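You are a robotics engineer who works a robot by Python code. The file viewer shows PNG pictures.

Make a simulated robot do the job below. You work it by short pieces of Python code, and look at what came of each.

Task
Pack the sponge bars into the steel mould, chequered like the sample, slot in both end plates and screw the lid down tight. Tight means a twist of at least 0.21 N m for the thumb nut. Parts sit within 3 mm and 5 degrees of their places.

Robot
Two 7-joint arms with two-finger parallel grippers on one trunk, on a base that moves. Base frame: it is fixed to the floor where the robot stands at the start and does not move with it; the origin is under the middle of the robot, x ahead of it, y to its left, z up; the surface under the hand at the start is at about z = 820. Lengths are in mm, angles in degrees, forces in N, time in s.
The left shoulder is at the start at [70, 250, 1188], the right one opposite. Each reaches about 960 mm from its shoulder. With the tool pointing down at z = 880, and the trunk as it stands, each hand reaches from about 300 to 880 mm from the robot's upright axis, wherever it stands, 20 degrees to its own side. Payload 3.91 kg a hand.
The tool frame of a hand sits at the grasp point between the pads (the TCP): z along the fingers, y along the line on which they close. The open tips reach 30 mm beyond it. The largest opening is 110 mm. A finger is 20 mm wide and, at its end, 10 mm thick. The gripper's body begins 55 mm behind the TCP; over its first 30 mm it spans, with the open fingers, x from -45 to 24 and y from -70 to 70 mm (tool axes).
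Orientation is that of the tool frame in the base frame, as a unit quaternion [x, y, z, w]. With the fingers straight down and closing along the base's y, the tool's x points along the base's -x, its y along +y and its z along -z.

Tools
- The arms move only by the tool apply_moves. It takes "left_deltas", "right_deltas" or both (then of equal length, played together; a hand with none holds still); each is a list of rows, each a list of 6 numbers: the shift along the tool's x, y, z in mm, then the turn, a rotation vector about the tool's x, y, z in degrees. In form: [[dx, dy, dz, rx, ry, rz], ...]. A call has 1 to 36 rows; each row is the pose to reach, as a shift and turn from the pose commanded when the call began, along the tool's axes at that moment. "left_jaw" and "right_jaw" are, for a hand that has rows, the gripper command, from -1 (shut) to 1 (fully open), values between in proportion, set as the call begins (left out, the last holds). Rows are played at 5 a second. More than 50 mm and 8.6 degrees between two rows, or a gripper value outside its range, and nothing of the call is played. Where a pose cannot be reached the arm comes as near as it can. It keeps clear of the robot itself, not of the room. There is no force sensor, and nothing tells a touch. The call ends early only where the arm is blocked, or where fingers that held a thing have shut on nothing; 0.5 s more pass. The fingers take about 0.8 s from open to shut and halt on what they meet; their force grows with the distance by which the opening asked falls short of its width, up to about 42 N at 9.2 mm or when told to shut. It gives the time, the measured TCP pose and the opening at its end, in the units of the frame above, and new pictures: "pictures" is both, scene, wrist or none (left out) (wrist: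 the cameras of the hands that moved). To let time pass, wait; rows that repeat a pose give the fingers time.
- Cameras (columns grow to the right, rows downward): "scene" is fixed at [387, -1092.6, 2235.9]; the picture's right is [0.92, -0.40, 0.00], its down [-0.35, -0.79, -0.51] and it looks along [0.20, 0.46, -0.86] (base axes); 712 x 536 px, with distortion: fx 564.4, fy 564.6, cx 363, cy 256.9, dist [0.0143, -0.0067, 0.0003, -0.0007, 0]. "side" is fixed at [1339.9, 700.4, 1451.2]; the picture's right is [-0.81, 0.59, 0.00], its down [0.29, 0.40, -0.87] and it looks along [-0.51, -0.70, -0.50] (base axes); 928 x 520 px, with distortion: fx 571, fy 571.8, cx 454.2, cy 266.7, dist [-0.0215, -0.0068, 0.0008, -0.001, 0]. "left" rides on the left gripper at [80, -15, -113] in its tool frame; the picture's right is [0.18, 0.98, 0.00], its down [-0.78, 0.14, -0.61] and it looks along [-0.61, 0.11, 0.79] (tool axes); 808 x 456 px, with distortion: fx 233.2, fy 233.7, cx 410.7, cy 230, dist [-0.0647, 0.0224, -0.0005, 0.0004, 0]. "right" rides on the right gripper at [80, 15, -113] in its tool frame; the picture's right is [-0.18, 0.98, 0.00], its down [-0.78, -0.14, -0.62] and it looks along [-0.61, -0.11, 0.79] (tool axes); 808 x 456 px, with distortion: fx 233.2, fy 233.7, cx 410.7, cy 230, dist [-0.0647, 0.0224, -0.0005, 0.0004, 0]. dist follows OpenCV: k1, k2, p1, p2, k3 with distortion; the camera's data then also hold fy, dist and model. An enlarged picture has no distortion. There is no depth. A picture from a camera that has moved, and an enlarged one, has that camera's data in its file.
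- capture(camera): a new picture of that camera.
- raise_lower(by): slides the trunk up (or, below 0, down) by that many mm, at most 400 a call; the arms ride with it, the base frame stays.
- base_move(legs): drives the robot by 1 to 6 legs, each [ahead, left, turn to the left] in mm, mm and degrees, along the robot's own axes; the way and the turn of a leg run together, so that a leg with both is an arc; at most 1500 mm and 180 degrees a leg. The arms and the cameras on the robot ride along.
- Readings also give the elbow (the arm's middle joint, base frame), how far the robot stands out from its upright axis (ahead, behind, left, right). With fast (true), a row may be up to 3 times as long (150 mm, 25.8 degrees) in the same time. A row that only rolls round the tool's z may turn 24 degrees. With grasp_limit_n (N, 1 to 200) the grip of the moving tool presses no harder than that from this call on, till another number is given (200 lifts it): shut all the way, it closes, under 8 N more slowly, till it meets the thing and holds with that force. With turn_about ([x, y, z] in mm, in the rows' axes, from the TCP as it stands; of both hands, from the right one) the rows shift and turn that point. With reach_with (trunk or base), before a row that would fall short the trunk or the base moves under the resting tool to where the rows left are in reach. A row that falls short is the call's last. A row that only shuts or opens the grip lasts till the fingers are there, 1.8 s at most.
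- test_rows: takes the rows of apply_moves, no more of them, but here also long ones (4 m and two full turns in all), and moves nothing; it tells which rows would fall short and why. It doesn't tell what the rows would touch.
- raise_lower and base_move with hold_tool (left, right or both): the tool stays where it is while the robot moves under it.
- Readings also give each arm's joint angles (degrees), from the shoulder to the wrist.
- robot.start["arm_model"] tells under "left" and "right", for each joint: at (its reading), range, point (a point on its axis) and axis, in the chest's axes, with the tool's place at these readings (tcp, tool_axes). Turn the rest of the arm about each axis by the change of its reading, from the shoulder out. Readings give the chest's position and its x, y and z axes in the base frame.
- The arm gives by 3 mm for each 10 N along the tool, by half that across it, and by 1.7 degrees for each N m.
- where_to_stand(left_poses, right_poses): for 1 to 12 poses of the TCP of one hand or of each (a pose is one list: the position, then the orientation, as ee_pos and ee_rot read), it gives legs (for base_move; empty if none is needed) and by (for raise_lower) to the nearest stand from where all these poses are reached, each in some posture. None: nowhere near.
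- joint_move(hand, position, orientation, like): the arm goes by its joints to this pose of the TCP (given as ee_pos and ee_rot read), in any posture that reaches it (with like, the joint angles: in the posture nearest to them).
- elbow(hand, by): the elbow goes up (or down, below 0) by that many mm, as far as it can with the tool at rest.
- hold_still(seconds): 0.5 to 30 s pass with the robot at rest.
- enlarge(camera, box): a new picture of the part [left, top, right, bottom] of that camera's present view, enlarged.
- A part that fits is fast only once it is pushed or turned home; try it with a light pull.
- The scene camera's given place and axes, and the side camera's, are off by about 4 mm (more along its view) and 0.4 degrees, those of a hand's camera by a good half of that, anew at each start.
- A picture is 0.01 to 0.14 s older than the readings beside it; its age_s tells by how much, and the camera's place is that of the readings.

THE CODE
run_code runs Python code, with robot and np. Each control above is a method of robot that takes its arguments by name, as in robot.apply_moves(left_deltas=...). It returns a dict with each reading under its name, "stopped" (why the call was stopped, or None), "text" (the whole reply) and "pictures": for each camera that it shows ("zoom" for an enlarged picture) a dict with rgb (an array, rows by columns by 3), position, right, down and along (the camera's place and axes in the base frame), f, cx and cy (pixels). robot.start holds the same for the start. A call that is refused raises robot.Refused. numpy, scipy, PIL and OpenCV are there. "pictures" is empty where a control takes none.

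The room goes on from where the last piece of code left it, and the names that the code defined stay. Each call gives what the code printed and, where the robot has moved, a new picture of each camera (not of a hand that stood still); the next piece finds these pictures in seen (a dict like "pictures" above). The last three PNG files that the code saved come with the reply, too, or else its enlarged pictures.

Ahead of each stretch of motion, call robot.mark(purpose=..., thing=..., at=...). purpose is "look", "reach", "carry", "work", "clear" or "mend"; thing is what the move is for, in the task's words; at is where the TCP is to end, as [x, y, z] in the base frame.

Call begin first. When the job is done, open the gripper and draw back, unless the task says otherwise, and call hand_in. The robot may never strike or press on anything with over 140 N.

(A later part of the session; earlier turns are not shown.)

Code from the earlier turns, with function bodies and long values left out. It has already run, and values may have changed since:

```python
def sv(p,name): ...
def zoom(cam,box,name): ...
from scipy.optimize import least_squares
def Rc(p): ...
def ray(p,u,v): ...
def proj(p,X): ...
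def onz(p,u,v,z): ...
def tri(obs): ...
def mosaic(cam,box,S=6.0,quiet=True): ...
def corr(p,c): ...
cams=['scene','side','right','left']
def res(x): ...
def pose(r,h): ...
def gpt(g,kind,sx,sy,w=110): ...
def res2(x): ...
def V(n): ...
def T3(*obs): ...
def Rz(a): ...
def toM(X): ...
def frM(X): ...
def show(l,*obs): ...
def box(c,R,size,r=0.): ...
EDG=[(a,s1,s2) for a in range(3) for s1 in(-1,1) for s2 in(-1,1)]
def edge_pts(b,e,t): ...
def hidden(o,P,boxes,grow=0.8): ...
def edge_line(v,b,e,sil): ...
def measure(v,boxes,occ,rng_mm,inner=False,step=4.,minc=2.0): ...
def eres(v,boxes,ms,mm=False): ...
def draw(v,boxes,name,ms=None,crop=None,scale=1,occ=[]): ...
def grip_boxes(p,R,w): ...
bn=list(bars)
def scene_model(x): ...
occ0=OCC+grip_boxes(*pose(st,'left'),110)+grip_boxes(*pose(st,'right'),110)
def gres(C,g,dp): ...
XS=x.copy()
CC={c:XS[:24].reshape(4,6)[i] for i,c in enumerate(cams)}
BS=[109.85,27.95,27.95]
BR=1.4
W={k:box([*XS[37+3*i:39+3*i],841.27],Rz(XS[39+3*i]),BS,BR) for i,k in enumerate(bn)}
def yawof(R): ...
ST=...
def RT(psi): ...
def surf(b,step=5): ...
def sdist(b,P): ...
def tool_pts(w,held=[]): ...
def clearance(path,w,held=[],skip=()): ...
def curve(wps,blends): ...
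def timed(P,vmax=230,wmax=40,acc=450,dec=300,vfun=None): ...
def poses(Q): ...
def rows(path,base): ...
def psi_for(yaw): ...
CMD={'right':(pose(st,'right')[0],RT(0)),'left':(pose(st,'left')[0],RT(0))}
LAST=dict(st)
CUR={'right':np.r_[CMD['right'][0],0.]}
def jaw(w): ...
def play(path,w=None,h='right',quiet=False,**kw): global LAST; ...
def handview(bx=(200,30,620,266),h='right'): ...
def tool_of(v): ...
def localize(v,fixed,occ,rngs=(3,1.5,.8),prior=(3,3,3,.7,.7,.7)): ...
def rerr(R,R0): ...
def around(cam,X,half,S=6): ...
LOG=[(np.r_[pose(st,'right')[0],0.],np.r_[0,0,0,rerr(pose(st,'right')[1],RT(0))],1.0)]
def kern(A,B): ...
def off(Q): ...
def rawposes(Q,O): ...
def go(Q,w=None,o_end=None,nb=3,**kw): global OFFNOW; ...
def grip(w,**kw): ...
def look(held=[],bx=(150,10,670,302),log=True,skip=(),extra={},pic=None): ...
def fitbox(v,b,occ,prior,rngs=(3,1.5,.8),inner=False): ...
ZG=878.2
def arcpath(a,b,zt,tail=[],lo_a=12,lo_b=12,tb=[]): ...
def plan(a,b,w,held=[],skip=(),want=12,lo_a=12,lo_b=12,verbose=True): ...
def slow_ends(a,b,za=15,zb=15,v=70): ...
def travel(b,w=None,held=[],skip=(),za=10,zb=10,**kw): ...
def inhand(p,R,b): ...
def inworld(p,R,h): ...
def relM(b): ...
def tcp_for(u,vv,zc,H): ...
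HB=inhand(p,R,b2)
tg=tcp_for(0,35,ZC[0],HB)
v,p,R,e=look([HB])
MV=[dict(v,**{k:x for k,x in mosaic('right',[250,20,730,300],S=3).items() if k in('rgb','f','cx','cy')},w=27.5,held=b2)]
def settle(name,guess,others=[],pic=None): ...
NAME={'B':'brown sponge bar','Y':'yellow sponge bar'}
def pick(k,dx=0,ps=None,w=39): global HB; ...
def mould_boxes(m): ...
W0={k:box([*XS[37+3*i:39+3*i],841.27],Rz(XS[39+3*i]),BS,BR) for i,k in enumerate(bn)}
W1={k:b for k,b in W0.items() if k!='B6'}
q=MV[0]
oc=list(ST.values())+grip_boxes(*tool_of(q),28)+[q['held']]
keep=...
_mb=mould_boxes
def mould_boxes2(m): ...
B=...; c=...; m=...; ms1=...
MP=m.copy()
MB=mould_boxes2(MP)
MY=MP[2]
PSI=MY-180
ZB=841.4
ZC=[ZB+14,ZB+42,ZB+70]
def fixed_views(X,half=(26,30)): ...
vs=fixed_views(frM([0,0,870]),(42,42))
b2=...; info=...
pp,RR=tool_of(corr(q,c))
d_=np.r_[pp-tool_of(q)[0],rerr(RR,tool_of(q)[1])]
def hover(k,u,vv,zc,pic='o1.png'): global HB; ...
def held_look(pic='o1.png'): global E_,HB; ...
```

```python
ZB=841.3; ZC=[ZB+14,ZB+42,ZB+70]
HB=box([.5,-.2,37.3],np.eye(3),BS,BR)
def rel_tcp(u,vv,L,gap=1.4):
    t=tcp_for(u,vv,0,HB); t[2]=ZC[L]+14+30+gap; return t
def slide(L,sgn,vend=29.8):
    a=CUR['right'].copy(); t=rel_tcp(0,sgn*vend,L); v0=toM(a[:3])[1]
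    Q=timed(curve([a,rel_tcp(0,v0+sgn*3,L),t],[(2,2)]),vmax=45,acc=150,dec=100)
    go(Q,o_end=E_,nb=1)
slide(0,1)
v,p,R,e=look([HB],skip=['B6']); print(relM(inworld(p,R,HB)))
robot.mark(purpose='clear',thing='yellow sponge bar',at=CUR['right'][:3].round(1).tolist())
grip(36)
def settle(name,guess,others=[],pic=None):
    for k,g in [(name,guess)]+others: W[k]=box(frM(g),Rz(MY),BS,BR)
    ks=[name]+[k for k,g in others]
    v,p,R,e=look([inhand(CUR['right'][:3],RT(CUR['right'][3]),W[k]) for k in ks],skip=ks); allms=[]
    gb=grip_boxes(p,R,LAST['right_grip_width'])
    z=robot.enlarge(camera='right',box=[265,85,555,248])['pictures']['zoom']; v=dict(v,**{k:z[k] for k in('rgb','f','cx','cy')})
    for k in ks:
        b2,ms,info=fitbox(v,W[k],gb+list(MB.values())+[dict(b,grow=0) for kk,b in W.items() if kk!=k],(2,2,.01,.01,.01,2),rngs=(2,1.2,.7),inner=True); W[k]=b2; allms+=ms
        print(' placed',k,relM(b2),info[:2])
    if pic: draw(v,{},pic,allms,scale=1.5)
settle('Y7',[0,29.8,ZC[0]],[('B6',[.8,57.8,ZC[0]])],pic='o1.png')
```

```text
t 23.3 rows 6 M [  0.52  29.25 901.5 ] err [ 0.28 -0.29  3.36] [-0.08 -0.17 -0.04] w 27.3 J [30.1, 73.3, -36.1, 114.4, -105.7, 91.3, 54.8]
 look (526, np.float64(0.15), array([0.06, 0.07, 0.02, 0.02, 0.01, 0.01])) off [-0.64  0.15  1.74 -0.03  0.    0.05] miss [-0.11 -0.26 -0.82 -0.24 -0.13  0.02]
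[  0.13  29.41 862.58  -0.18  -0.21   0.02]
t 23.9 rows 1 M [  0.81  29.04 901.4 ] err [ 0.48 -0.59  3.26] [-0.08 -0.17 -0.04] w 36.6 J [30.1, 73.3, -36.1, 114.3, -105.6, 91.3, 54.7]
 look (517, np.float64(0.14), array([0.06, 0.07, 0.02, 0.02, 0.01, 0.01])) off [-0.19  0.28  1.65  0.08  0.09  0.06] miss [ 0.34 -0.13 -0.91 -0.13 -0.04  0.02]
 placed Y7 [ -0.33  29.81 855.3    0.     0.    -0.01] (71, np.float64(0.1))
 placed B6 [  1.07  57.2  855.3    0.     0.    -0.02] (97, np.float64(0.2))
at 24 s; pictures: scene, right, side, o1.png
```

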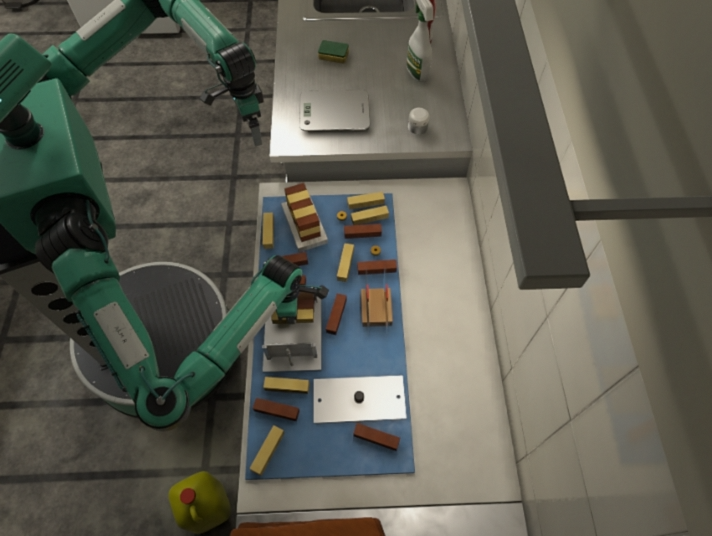

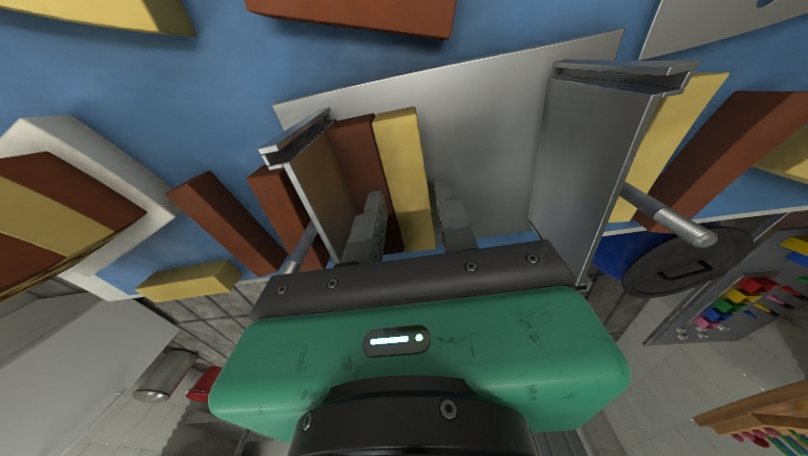

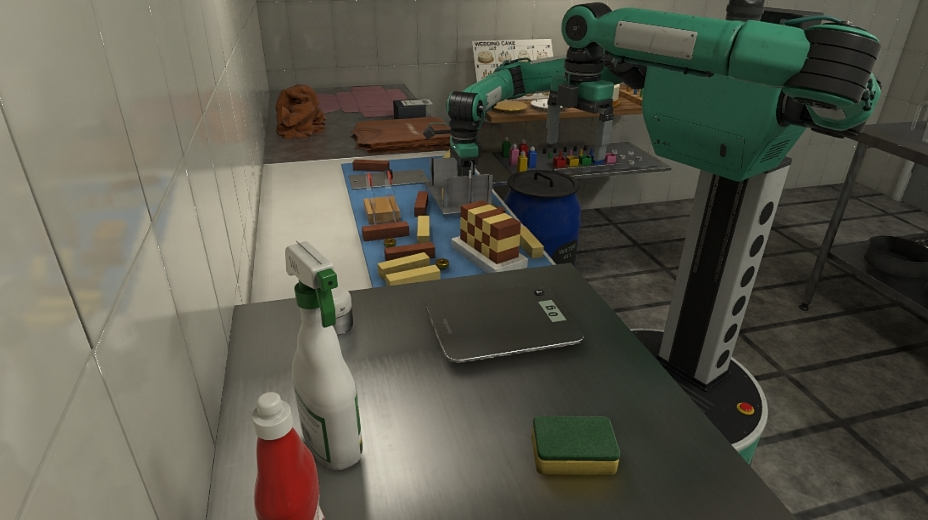

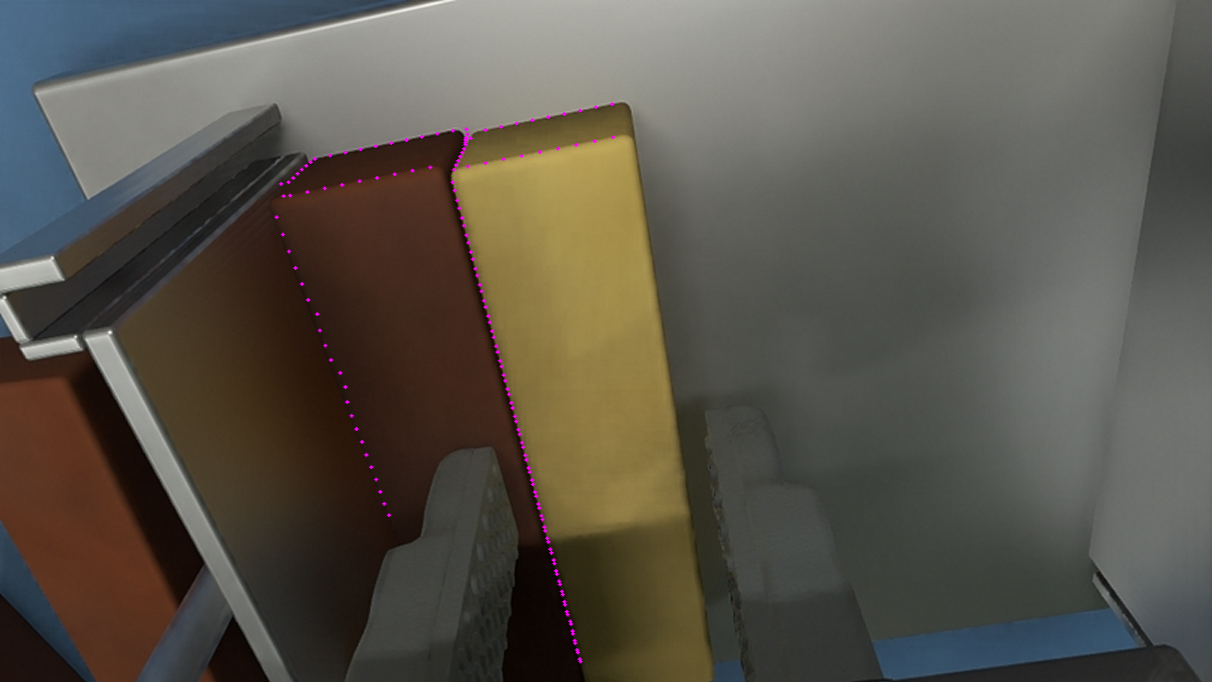

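```python
def mark_carry(k,t): robot.mark(purpose='carry',thing=NAME[k[0]],at=t[:3].round(1).tolist())
def letgo(k,w=36):
    robot.mark(purpose='clear',thing=NAME[k[0]],at=CUR['right'][:3].round(1).tolist()); grip(w)
def put_first(k,L,sgn):
    mark_carry(k,tcp_for(0,sgn*35,ZC[L],HB)); hover(k,0,sgn*35,ZC[L]+12,None)
    t=tcp_for(0,sgn*35,ZC[L],HB); go([t+[0,0,5,0],t+[0,0,.5,0]],o_end=E_,nb=1); letgo(k); settle(k,[0,sgn*35,ZC[L]])
def put_second(k,first,L,sgn):
    mark_carry(k,rel_tcp(0,sgn*29.8,L)); hover(k,0,sgn*2.5,ZC[L]+10,None); slide(L,sgn,29.9); letgo(k)
    settle(k,[0,sgn*29.8,ZC[L]],[(first,[toM(W[first]['c'])[0],sgn*57.8,ZC[L]])],pic='o1.png')
def put_fourth(k,first,L,sgn):
    mark_carry(k,rel_tcp(0,sgn*29.8,L)); hover(k,0,sgn*2.6,ZC[L]+34,None)
    t=rel_tcp(0,sgn*29.9,L); a=rel_tcp(0,sgn*2.6,L)
    Q=timed(curve([CUR['right'],a+[0,0,20,0],a,t],[(2,2),(4,3)]),vmax=50,acc=200,dec=100); go(Q,o_end=E_,nb=1); letgo(k)
    settle(k,[0,sgn*29.8,ZC[L]],[(first,[toM(W[first]['c'])[0],sgn*57.8,ZC[L]])],pic='o1.png')
pick('B3',dx=-10)
put_first('B3',0,-1)
pick('Y4')
put_fourth('Y4','B3',0,-1)
```

```text
arc 998 0.3 [('B6', (1.4, 0)), ('B3', (5.5, 35)), ('Y7', (5.5, 0)), ('studA', (8.2, 34))]
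t 26.2 rows 10 M [-34.73 146.6  878.3 ] err [-1.07  1.73  1.48] [ 0.04 -0.03  0.15] w 39.4 J [41.7, 60.0, -50.4, 118.3, -111.7, 96.3, 74.5]
 look (314, np.float64(0.14), array([0.06, 0.13, 0.05, 0.04, 0.02, 0.01])) off [-1.21  1.25  3.16 -0.12  0.17  0.31] miss [-0.89  1.36  1.78 -0.04  0.18  0.25]
 bar in hand [11.49  0.81 38.69]
t 28.0 rows 1 M [-34.38 146.52 878.1 ] err [-0.77  1.53  1.28] [ 0.15 -0.05  0.15] w 27.4 J [41.6, 60.0, -50.3, 118.1, -111.5, 96.2, 74.3]
 arc 1027 0.55 [('studA', (8.2, 0)), ('w-1', (9.6, 49)), ('base', (9.7, 0)), ('pi1-1', (10.9, 0))]
t 31.1 rows 13 M [-11.86 -34.84 904.7 ] err [-0.87  0.89  0.71] [ 0.12 -0.01 -0.05] w 27.4 J [42.5, 87.3, -55.5, 114.8, -97.7, 78.8, 49.2]
 look (554, np.float64(0.19), array([0.07, 0.09, 0.03, 0.03, 0.02, 0.01])) off [-0.91  1.4   0.93  0.15  0.09 -0.09] miss [-0.26  0.99 -1.07  0.01 -0.02 -0.11]
 held [ -0.25 -34.15 867.66  -0.16   0.44  -0.12] [11.83 -0.24 37.26] (73, np.float64(0.05))
t 31.7 rows 2 M [-10.1  -34.69 893.9 ] err [0.9  1.29 1.77] [ 0.13 -0.03 -0.16] w 27.4 J [41.7, 86.9, -56.1, 114.2, -98.5, 77.6, 49.1]
t 32.4 rows 1 M [-10.08 -34.46 893.5 ] err [1.   1.49 1.37] [ 0.26  0.07 -0.16] w 36.2 J [41.6, 86.9, -56.1, 114.2, -98.4, 77.5, 49.1]
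 look (494, np.float64(0.15), array([0.07, 0.08, 0.03, 0.03, 0.02, 0.01])) off [-0.73  0.46  1.39  0.16  0.1  -0.23] miss [ 0.18 -0.95  0.45  0.01  0.01 -0.14]
 placed B3 [  0.23 -35.7  855.3   -0.     0.    -0.29] (75, np.float64(0.04))
 arc 966 0.55 [('studB', (0.6, 0)), ('w-1', (3.7, 0)), ('B4', (4.6, 50)), ('B3', (5.1, 0))]
t 36.0 rows 16 M [145.44 199.16 877.8 ] err [0.21 0.92 1.79] [-0.03  0.19 -0.22] w 39.3 J [61.0, 43.7, -60.8, 80.7, -111.7, 94.2, -24.8]
 look (307, np.float64(0.08), array([0.16, 0.3 , 0.08, 0.1 , 0.04, 0.02])) off [ 0.52  0.07  2.3   0.04  0.13 -0.22] miss [ 1.91 -0.38  0.1   0.12  0.09 -0.47]
 bar in hand [-0.79 -1.7  37.04]
t 37.2 rows 1 M [145.42 198.4  877.4 ] err [-0.09  0.22  1.39] [ 0.02  0.09 -0.22] w 27.6 J [61.0, 43.8, -60.8, 80.9, -111.7, 94.1, -24.8]
 arc 999 0 [('Y7', (7.5, 47)), ('B3', (7.8, 47)), ('B4', (10.2, 0)), ('po11', (20.3, 34))]
t 40.7 rows 15 M [ -0.74  -3.59 925.9 ] err [-2.41  0.33  1.15] [0.25 0.16 0.05] w 27.5 J [49.1, 82.7, -56.8, 114.4, -97.4, 85.1, 52.0]
 look (714, np.float64(0.16), array([0.06, 0.09, 0.03, 0.02, 0.01, 0.01])) off [-2.27  0.19  1.12  0.29  0.35  0.05] miss [-1.57 -0.32 -0.46  0.18  0.28  0.07]
 held [ -1.74  -3.29 888.85   0.25   1.09   0.07] [-0.98 -0.34 37.03] (60, np.float64(0.06))
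t 42.4 rows 8 M [  1.78 -29.9  901.5 ] err [-1.4   0.21  1.92] [ 0.34 -0.01  0.11] w 27.5 J [45.8, 85.1, -58.1, 112.5, -98.2, 79.7, 48.5]
t 43.0 rows 1 M [  2.15 -30.3  901.2 ] err [-1.2  -0.29  1.62] [-0.18  0.32  0.11] w 35.9 J [45.9, 84.9, -58.1, 112.5, -98.5, 80.2, 48.7]
 look (536, np.float64(0.15), array([0.07, 0.07, 0.03, 0.02, 0.01, 0.01])) off [-1.5   0.11  0.9  -0.05  0.49  0.11] miss [ 0.76 -0.09 -0.23 -0.34  0.14  0.06]
 placed Y4 [  0.48 -29.48 855.3    0.     0.    -0.23] (71, np.float64(0.28))
 placed B3 [  0.28 -57.06 855.3   -0.     0.     0.07] (60, np.float64(0.17))
at 43 s; pictures: scene, right, side, o1.png
```

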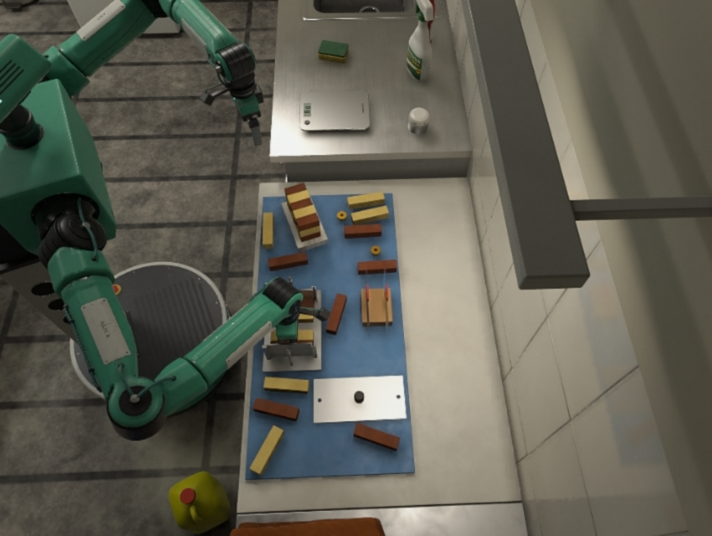

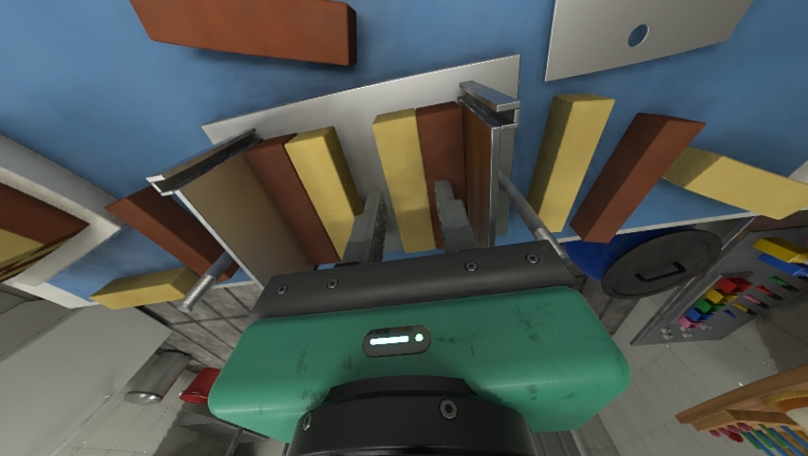

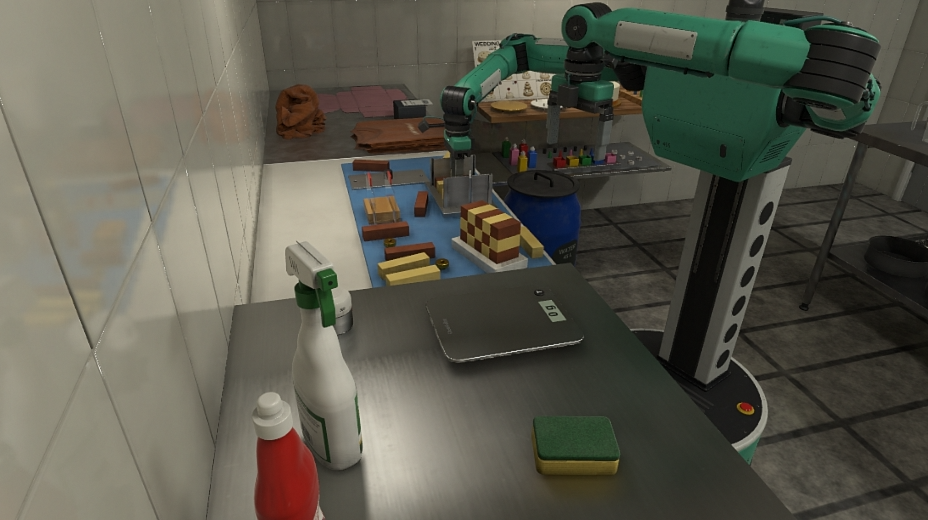

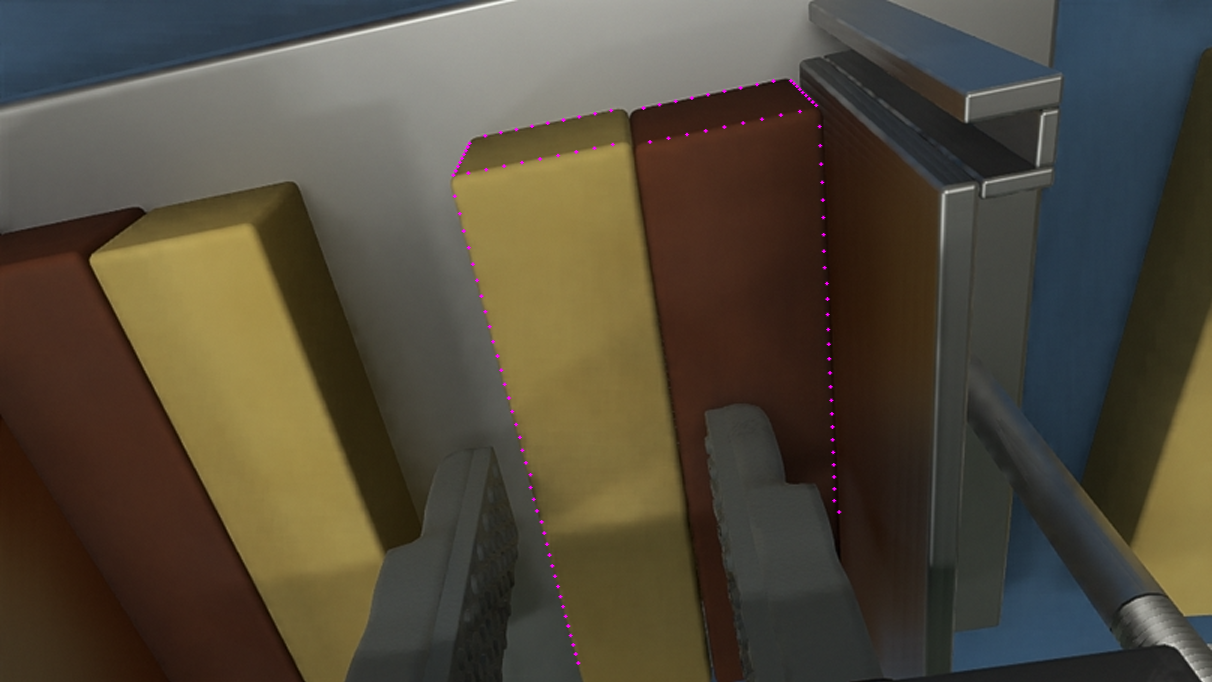

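```python
def put_gap(k,L,vv=0,ztip=None,pic='o1.png'):
    t=rel_tcp(0,vv,L); mark_carry(k,t); hover(k,0,vv,ZC[L]+34,None)
    t=rel_tcp(0,vv,L)
    if ztip: t[2]=ztip+30
    z0=CUR['right'][2]; Q=[np.r_[t[:2],z0+(t[2]-z0)*f,t[3]] for f in(.07,.2,.45,.75,.94,1)]
    go(Q,o_end=E_,nb=1); held_look(None)
    if abs(relM(inworld(CMD['right'][0]+E_[:3],RT(PSI),HB))[2]-(t[2]-37.3))>2.5: raise RuntimeError('not down')
    letgo(k); settle(k,[0,vv,ZC[L]],pic=pic)
pick('B5')
put_gap('B5',0,0.0)
```

```text
arc 938 0 [('B3', (1.4, 0)), ('Y4', (4.9, 0)), ('B5', (5.5, 26)), ('w-1', (8.7, 0))]
t 46.3 rows 14 M [115.62  40.18 878.1 ] err [-0.67  0.92  1.48] [ 0.02 -0.09  0.09] w 39.3 J [53.7, 63.9, -57.8, 91.1, -105.5, 88.7, -29.1]
 look (166, np.float64(0.25), array([0.13, 0.2 , 0.15, 0.06, 0.05, 0.04])) off [-0.62  1.43  1.07 -0.1  -0.05  0.11] miss [-0.03  1.27 -0.51 -0.17 -0.12  0.23]
 bar in hand [-0.94  0.68 36.43]
t 47.5 rows 1 M [115.35  39.75 878.5 ] err [-1.07  0.62  1.88] [ 0.13 -0.04  0.04] w 27.6 J [53.7, 63.9, -57.8, 90.9, -105.2, 88.8, -29.4]
 arc 963 0 [('po11', (10.4, 0)), ('pb11', (11.0, 0)), ('Y7', (11.9, 27)), ('Y4', (11.9, 27))]
t 50.8 rows 14 M [  3.19   0.64 924.7 ] err [1.18 0.29 0.39] [-0.01 -0.01 -0.05] w 27.5 J [46.0, 81.6, -53.2, 114.2, -98.5, 85.9, 52.4]
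 look (653, np.float64(0.17), array([0.07, 0.09, 0.03, 0.02, 0.01, 0.01])) off [-0.3  -0.11  0.34  0.06  0.18 -0.09] miss [ 0.92 -0.44 -1.08 -0.09 -0.01 -0.12]
 held [  1.51  -0.23 888.19   0.06   0.65  -0.1 ] [-0.47 -0.08 36.45] (61, np.float64(0.06))
t 52.3 rows 6 M [  1.4    0.26 900.9 ] err [ 0.69 -0.13  0.54] [-0.1  -0.02 -0.05] w 27.5 J [43.9, 81.2, -54.4, 113.7, -100.4, 83.1, 52.6]
 look (532, np.float64(0.13), array([0.06, 0.06, 0.02, 0.02, 0.01, 0.01])) off [-0.84 -0.21  0.74 -0.06  0.13 -0.15] miss [-0.54 -0.1   0.41 -0.12 -0.05 -0.06]
 held [ -0.4    0.84 864.66   0.08   0.77  -0.11] [-0.47 -1.27 36.44] (59, np.float64(0.08))
t 52.9 rows 1 M [  1.68  -0.17 900.6 ] err [ 0.79 -0.63  0.24] [-0.08  0.09 -0.16] w 36.3 J [43.8, 81.2, -54.4, 113.6, -100.3, 83.1, 52.5]
 look (529, np.float64(0.15), array([0.06, 0.06, 0.02, 0.02, 0.01, 0.01])) off [-0.54 -0.37  0.22 -0.02  0.22 -0.16] miss [-0.24 -0.26 -0.12 -0.07  0.04 -0.07]
 placed B5 [ -0.57   0.01 855.3   -0.     0.    -0.25] (71, np.float64(0.08))
at 53 s; pictures: scene, right, side, o1.png
```

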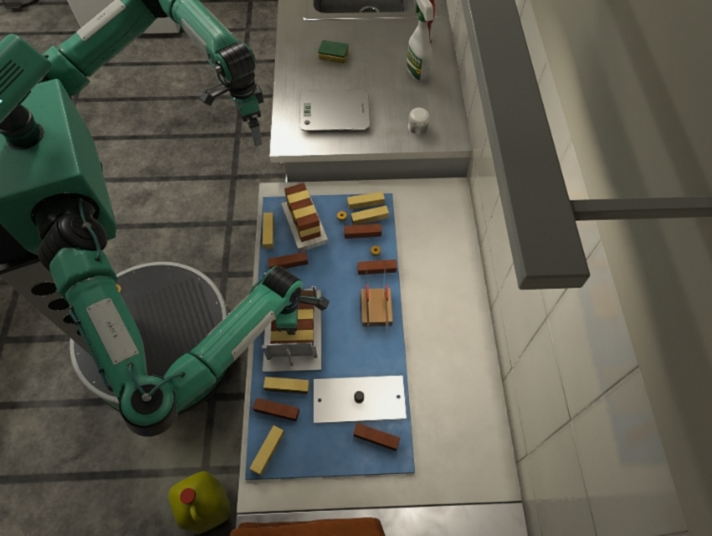

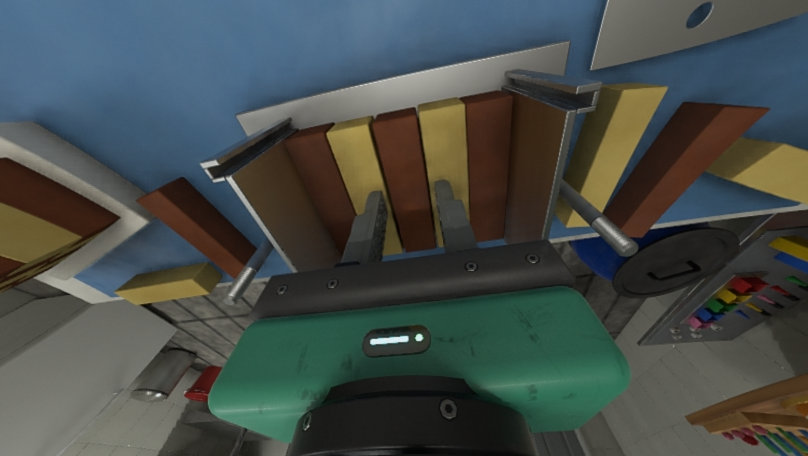

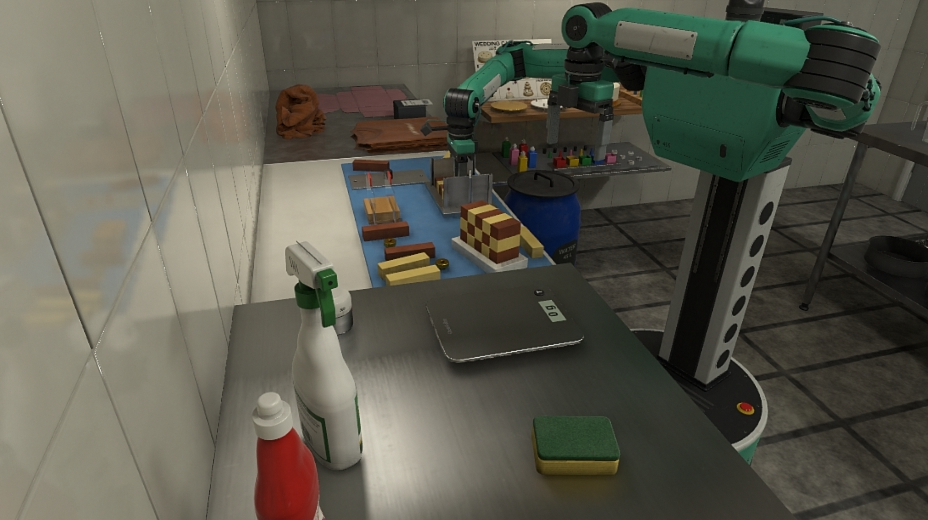

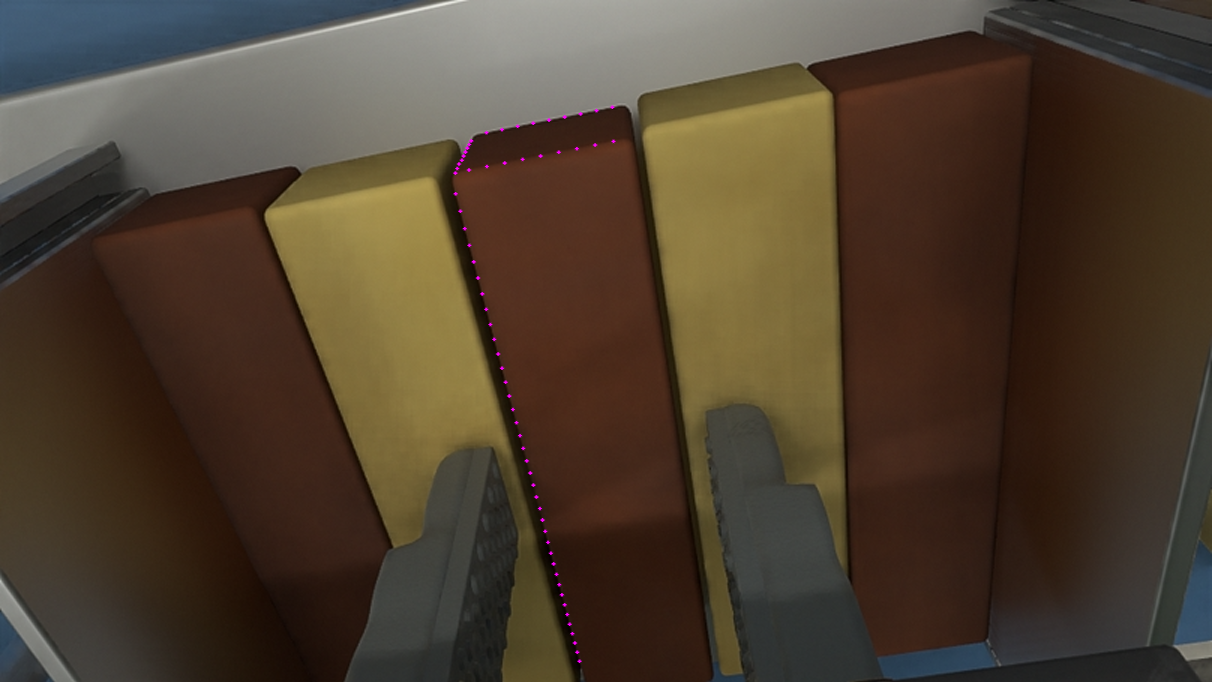

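```python
def held_look(pic='o1.png'):
    global HB,E_
    v,p,R,e=look([HB]); gb=grip_boxes(p,R,28)
    b2,ms,info=fitbox(v,inworld(p,R,dict(HB,edges=[x for x in EDG if x[0]==1])),gb,(2,.01,.3,.01,1,.01),inner=True); HB=dict(inhand(p,R,b2),edges=EDG); HB['c'][1]=-.22
    print(' held',relM(b2),HB['c'],info[:2])
    if pic: draw(v,{**W,**MB,'b':b2},pic,ms,scale=1.5,occ=gb)
    if abs(relM(b2)[4])>3: raise RuntimeError('bar pitched')
    E_=e; return e
pick('Y5',dx=-29)
put_first('Y5',1,-1)
pick('B7')
put_second('B7','Y5',1,-1)
```

```text
arc 986 0 [('Y7', (1.4, 0)), ('Y4', (1.4, 0)), ('Y5', (5.5, 36)), ('B5', (5.6, 0))]
t 55.3 rows 10 M [ -39.71 -150.27  877.6 ] err [-0.36 -0.02  0.35] [0.23 0.2  0.31] w 39.3 J [41.0, 101.1, -67.0, 111.2, -91.4, 63.0, 40.2]
 look (339, np.float64(0.16), array([0.11, 0.13, 0.05, 0.05, 0.03, 0.02])) off [-1.48  1.14  1.18  0.08  0.27  0.22] miss [-0.16  0.01  0.23 -0.03  0.05  0.32]
 bar in hand [29.16  0.07 37.14]
t 56.5 rows 1 M [ -39.2  -148.57  878.6 ] err [0.74 1.38 1.35] [ 0.14 -0.13  0.31] w 27.3 J [41.0, 101.2, -67.0, 111.3, -91.4, 62.8, 40.2]
 arc 1017 0 [('studB', (6.3, 0)), ('pb-1-1', (11.1, 0)), ('pi-1-1', (11.1, 0)), ('lid', (11.9, 0))]
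t 58.9 rows 10 M [-28.78 -35.27 933.3 ] err [-0.8   0.31  1.76] [-0.01  0.03  0.26] w 27.2 J [43.7, 90.5, -54.2, 118.8, -95.4, 80.4, 50.2]
 look (597, np.float64(0.25), array([0.08, 0.11, 0.04, 0.03, 0.02, 0.01])) off [-1.36  1.    1.63 -0.05  0.17  0.22] miss [-0.24  0.49  0.72 -0.19 -0.06  0.24]
 held [ -0.58 -34.61 896.09  -0.16  -0.1    0.24] [28.9  -0.22 37.14] (15, np.float64(0.03))
t 59.8 rows 2 M [-29.15 -34.34 920.5 ] err [-1.27  1.91  1.19] [-0.31 -0.01 -0.08] w 27.2 J [42.7, 90.1, -55.0, 118.3, -96.2, 79.0, 50.6]
t 60.3 rows 1 M [-28.83 -33.79 920.3 ] err [-0.77  2.31  0.99] [-0.18  0.08 -0.08] w 36.0 J [42.7, 90.0, -54.9, 118.3, -96.2, 79.1, 50.6]
 look (505, np.float64(0.22), array([0.07, 0.1 , 0.04, 0.03, 0.01, 0.01])) off [-1.47  1.19  1.53 -0.09  0.2  -0.04] miss [-0.11  0.19 -0.1  -0.05  0.03 -0.25]
 placed Y5 [ -0.6  -35.14 883.3   -0.    -0.    -0.14] (53, np.float64(0.06))
 arc 970 0.55 [('w-1', (3.7, 0)), ('Y5', (5.3, 0)), ('B7', (5.5, 35)), ('Y6', (10.9, 35))]
t 63.2 rows 10 M [ -34.12 -212.77  878.8 ] err [-0.08  0.46  1.74] [ 0.13  0.04 -0.09] w 39.4 J [40.8, 104.1, -69.7, 104.2, -85.7, 60.1, 38.2]
 look (234, np.float64(0.07), array([0.12, 0.21, 0.07, 0.07, 0.03, 0.02])) off [-1.81  0.73  1.74  0.12  0.29 -0.03] miss [-0.17 -0.64  0.6   0.04 -0.01 -0.16]
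 bar in hand [-0.24 -0.59 37.53]
t 64.4 rows 1 M [ -33.64 -212.9   878.3 ] err [0.32 0.16 1.24] [ 0.2  -0.1  -0.09] w 27.9 J [40.7, 104.1, -69.7, 104.2, -85.8, 59.9, 38.3]
 arc 1016 0 [('Y5', (4.5, 43)), ('studB', (15.2, 29)), ('Y6', (16.5, 0)), ('Y4', (17.4, 44))]
t 67.2 rows 12 M [  1.08  -1.38 932.5 ] err [0.17 1.19 2.77] [-0.04  0.21  0.07] w 27.9 J [41.9, 81.5, -47.7, 114.4, -98.3, 87.7, 52.0]
 look (598, np.float64(0.23), array([0.09, 0.12, 0.06, 0.03, 0.02, 0.02])) off [-0.01  0.31  2.66 -0.06  0.49  0.09] miss [ 1.08  0.04  1.56 -0.13  0.3   0.09]
 held [  0.18  -2.22 894.87  -0.23   1.1    0.09] [-0.9  -0.22 37.53] (23, np.float64(0.11))
t 68.6 rows 5 M [ -0.32 -29.76 928.7 ] err [-1.01  1.09  2.66] [0.22 0.09 0.27] w 27.9 J [39.7, 85.9, -48.1, 113.7, -96.5, 83.0, 48.3]
t 69.4 rows 1 M [ -0.04 -30.19 928.7 ] err [-0.91  0.59  2.66] [ 0.31 -0.04  0.27] w 35.2 J [39.7, 85.9, -48.1, 113.6, -96.4, 83.0, 48.2]
 look (511, np.float64(0.21), array([0.1 , 0.11, 0.06, 0.03, 0.02, 0.01])) off [-0.85  0.02  1.98  0.22  0.19  0.11] miss [-0.84 -0.29 -0.68  0.27 -0.31  0.02]
 placed B7 [ -0.27 -29.7  883.3    0.     0.    -0.64] (65, np.float64(0.32))
 placed Y5 [ -0.67 -58.78 883.3    0.     0.    -0.01] (73, np.float64(0.12))
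at 69 s; pictures: scene, right, side, o1.png
```

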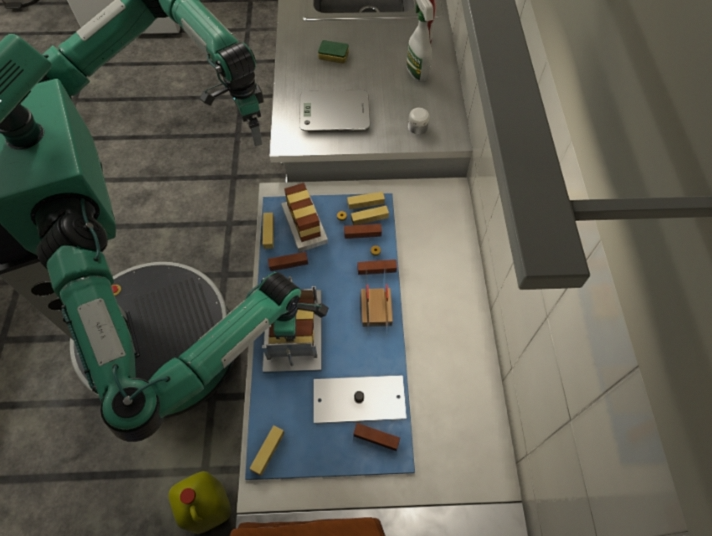

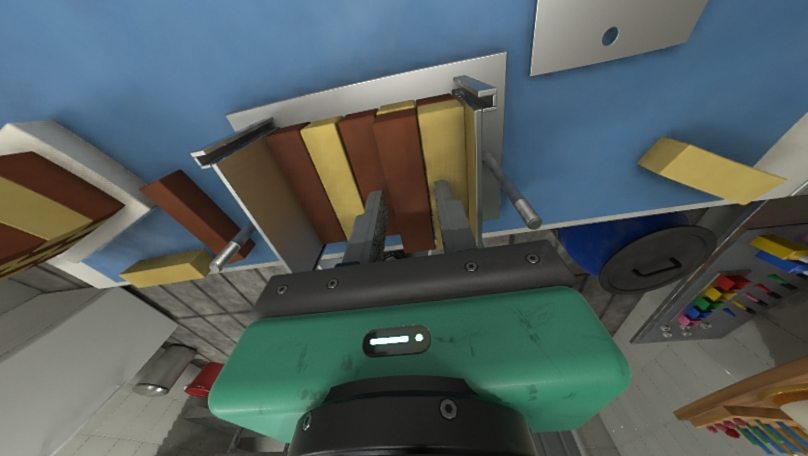

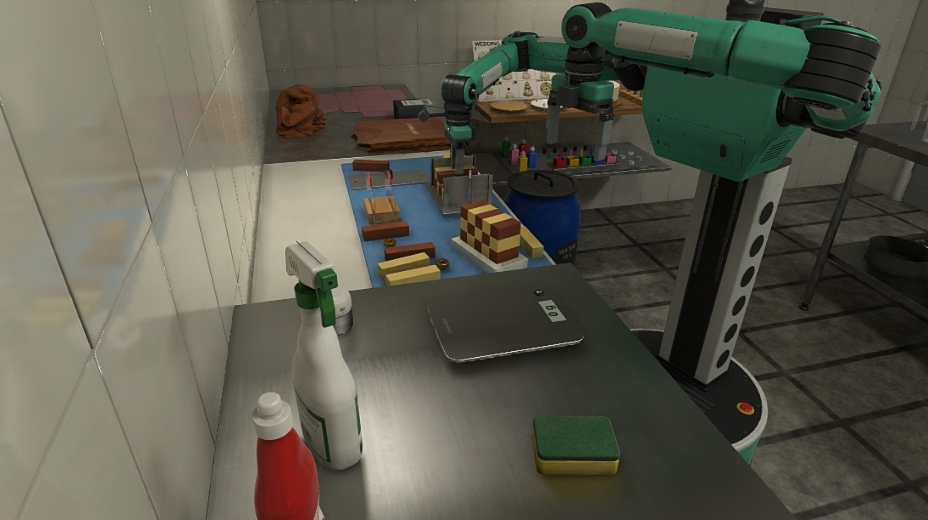

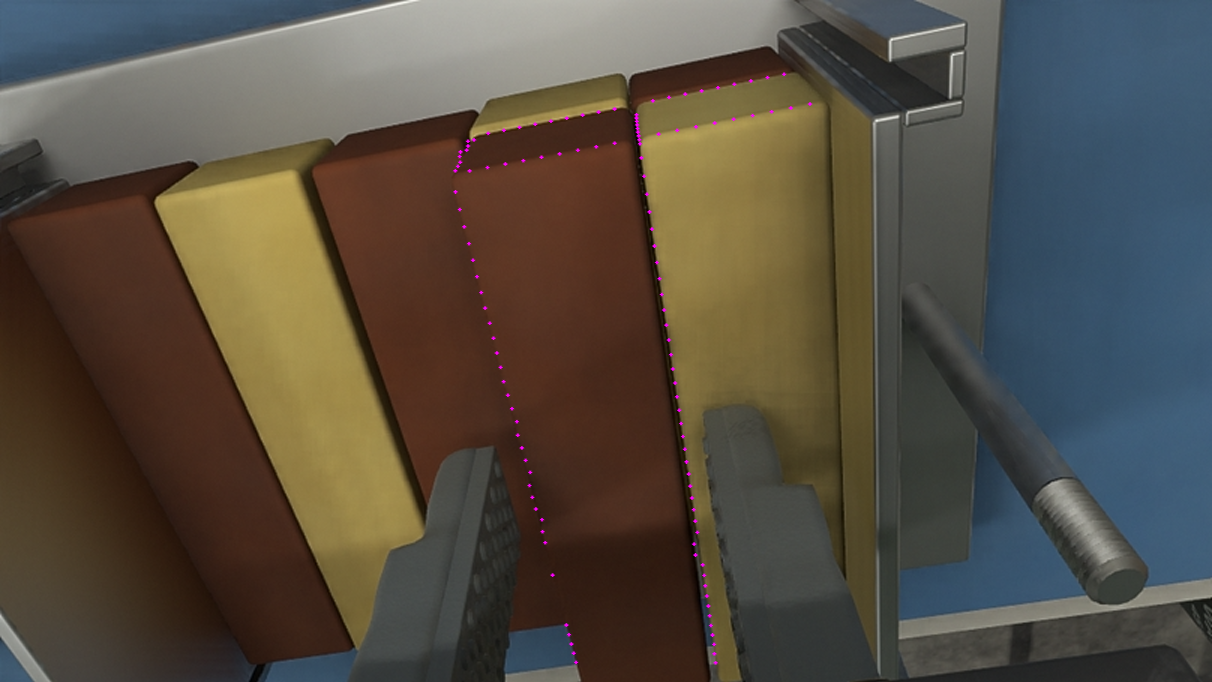

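```python
W['Y5']=box(frM([-.65,-58.3,ZC[1]]),Rz(MY),BS,BR)
pick('Y6')
put_first('Y6',1,1)
pick('B2')
put_fourth('B2','Y6',1,1)
b=W['Y1']
for ps in(yawof(b['R'])-180,yawof(b['R'])-360):
    tg=np.r_[b['c'][:2],ZG,ps]; Q=timed(plan(CUR['right'],tg,39,lo_b=20)); print(ps,len(Q),robot.test_rows(right_deltas=rows(rawposes(Q,off(Q)),CMD['right']))['text'])
print(LAST['text'])
```

```text
arc 1002 0.55 [('Y5', (1.4, 0)), ('B7', (5.2, 0)), ('Y6', (5.5, 54)), ('w-1', (10.6, 0))]
t 73.0 rows 15 M [ -49.88 -308.93  878.1 ] err [1.06 0.16 1.1 ] [0.24 0.08 0.08] w 39.5 J [44.6, 107.9, -78.6, 94.5, -77.7, 57.0, -56.2]
 look (52, np.float64(0.06), array([1.34, 1.35, 2.58, 0.44, 0.38, 0.28])) off [-0.58  1.21  0.78 -0.12  0.16  0.22] miss [ 0.97 -0.51 -0.42 -0.18 -0.1   0.15]
 bar in hand [-0.38 -1.14 36.51]
t 74.1 rows 1 M [ -50.29 -308.45  877.5 ] err [0.86 0.76 0.5 ] [ 0.18 -0.06  0.08] w 27.3 J [44.6, 108.0, -78.6, 94.6, -77.6, 56.8, -56.2]
 arc 1017 0 [('Y7', (12.6, 60)), ('B6', (12.6, 60)), ('w1', (13.8, 60)), ('B5', (14.3, 60))]
t 77.3 rows 14 M [  1.63  36.24 930.9 ] err [1.   1.01 0.78] [ 0.19 -0.21  0.  ] w 27.2 J [42.3, 75.9, -46.0, 115.3, -100.8, 91.4, 56.4]
 look (710, np.float64(0.3), array([0.12, 0.13, 0.05, 0.03, 0.02, 0.02])) off [-0.15  0.49  0.84  0.34  0.18  0.04] miss [ 0.55  0.35 -0.85  0.31  0.01 -0.03]
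 held [ -0.13  35.71 894.45   0.28   1.02  -0.03] [-0.81 -0.22 36.51] (24, np.float64(0.04))
t 77.9 rows 2 M [  0.74  35.78 919.6 ] err [0.15 1.45 0.13] [ 0.09  0.11 -0.03] w 27.2 J [41.5, 75.5, -46.6, 114.8, -101.9, 90.8, 56.3]
t 78.5 rows 1 M [  0.55  35.17 919.2 ] err [-0.25  0.95 -0.27] [-0.04  0.02 -0.03] w 36.4 J [41.4, 75.7, -46.6, 114.9, -102.0, 90.5, 56.3]
 look (681, np.float64(0.25), array([0.1 , 0.11, 0.05, 0.03, 0.02, 0.02])) off [-0.98 -0.15  0.66  0.05  0.1   0.03] miss [-0.83 -0.64 -0.18 -0.29 -0.08 -0.01]
 placed Y6 [ -0.12  34.69 883.3    0.     0.    -0.11] (68, np.float64(0.09))
 arc 1005 0 [('w1', (4.2, 0)), ('Y6', (5.4, 0)), ('B2', (5.5, 40)), ('studA', (13.2, 9))]
t 81.1 rows 11 M [-18.16 205.78 876.8 ] err [-0.56 -0.92  1.51] [-0.11 -0.09  0.22] w 39.3 J [53.8, 53.2, -63.3, 112.7, -111.0, 94.5, 64.8]
 look (219, np.float64(0.13), array([0.14, 0.3 , 0.08, 0.09, 0.04, 0.04])) off [-0.72 -0.99  2.4  -0.23 -0.14  0.26] miss [-0.1  -1.9  -0.51 -0.14 -0.27  0.07]
 bar in hand [-0.45 -1.93 36.41]
t 82.2 rows 1 M [-18.68 206.01 878.4 ] err [-0.96 -0.52  3.11] [0.01 0.01 0.22] w 27.8 J [53.8, 53.2, -63.2, 112.6, -110.7, 94.5, 64.7]
 arc 1015 0 [('B7', (13.9, 41)), ('Y6', (14.0, 41)), ('plinth', (15.9, 1)), ('studA', (16.0, 28))]
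t 85.0 rows 11 M [  1.19   2.97 951.2 ] err [ 0.03  0.54 -1.18] [ 0.07 -0.09  0.25] w 27.8 J [50.3, 82.2, -53.9, 115.3, -96.4, 88.8, 52.8]
 look (578, np.float64(0.42), array([0.12, 0.18, 0.08, 0.05, 0.03, 0.02])) off [-1.08 -0.04  0.    0.1   0.51  0.24] miss [-0.21 -0.32 -1.33 -0.04  0.26  0.16]
 held [  0.16   2.14 915.97  -0.13   0.77   0.16] [-0.07 -0.22 36.42] (24, np.float64(0.06))
t 86.8 rows 7 M [ -0.37  29.87 929.4 ] err [-1.42  0.29  0.7 ] [-0.08  0.19 -0.06] w 27.8 J [49.2, 78.0, -54.9, 115.4, -99.7, 88.6, 56.7]
t 87.5 rows 1 M [ -0.21  32.19 929.8 ] err [-0.42  2.39  1.1 ] [-0.26 -0.12  0.05] w 35.5 J [49.2, 78.0, -54.9, 115.6, -100.0, 88.3, 56.9]
 look (505, np.float64(0.29), array([0.1 , 0.13, 0.05, 0.04, 0.02, 0.02])) off [-0.69  0.99  0.93 -0.21  0.16 -0.01] miss [ 0.39  1.03  0.92 -0.31 -0.34 -0.25]
 placed B2 [  0.24  30.58 883.3    0.     0.    -0.34] (69, np.float64(0.17))
 placed Y6 [ -0.    57.97 883.3    0.     0.    -0.36] (94, np.float64(0.28))
 arc 1002 0.55 [('Y6', (1.4, 0)), ('B2', (4.8, 0)), ('Y1', (5.5, 56)), ('w1', (11.0, 0))]
-109.70090491295629 18 every row is in reach
 arc 1002 0.55 [('Y6', (1.4, 0)), ('B2', (4.8, 0)), ('Y1', (5.5, 56)), ('w1', (11.0, 0))]
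-289.7009049129563 17 right hand would fall short: row 14, 15, 16, 17 (row 14: joint 3, 7 at its end (1 is at the shoulder); short by 21.0 mm and 2.0 degrees; another posture of the arm reaches the last pose; with reach_with the robot looks for a place from which the rows are in reach)
time: 87.5
left_ee_pos: [543.3, -4.0, 1137.8]
left_ee_rot: [-0.002, 1.0, 0.001, -0.001]
left_grip_width: 110.2
left_joint angles: [108.1, 17.9, -91.7, 95.0, -72.6, 92.3, -102.8]
left_elbow: [437.4, 353.1, 1308.0]
right_ee_pos: [472.1, -442.7, 929.8]
right_ee_rot: [0.982, -0.188, 0.006, 0.002]
right_grip_width: 35.5
right_joint angles: [49.2, 78.0, -54.9, 115.6, -100.0, 88.3, 56.9]
right_elbow: [153.7, -636.5, 1134.1]
right joints allow a turn about the tool's z of: [110.0, -220.0]
trunk travel left (down, up): [-623.0, 317.0]
robot x, y, heading: [-0.5, -1.9, 0.0]
stands out: [590.0, 290.0, 415.0, 717.0]
chest position: [4.7, -1.3, 1189.1]
chest axes: [[1.0, 0.0001, -0.0035], [-0.0001, 1.0, 0.0015], [0.0035, -0.0015, 1.0]]
at 88 s; pictures: scene, right, side, o1.png
```

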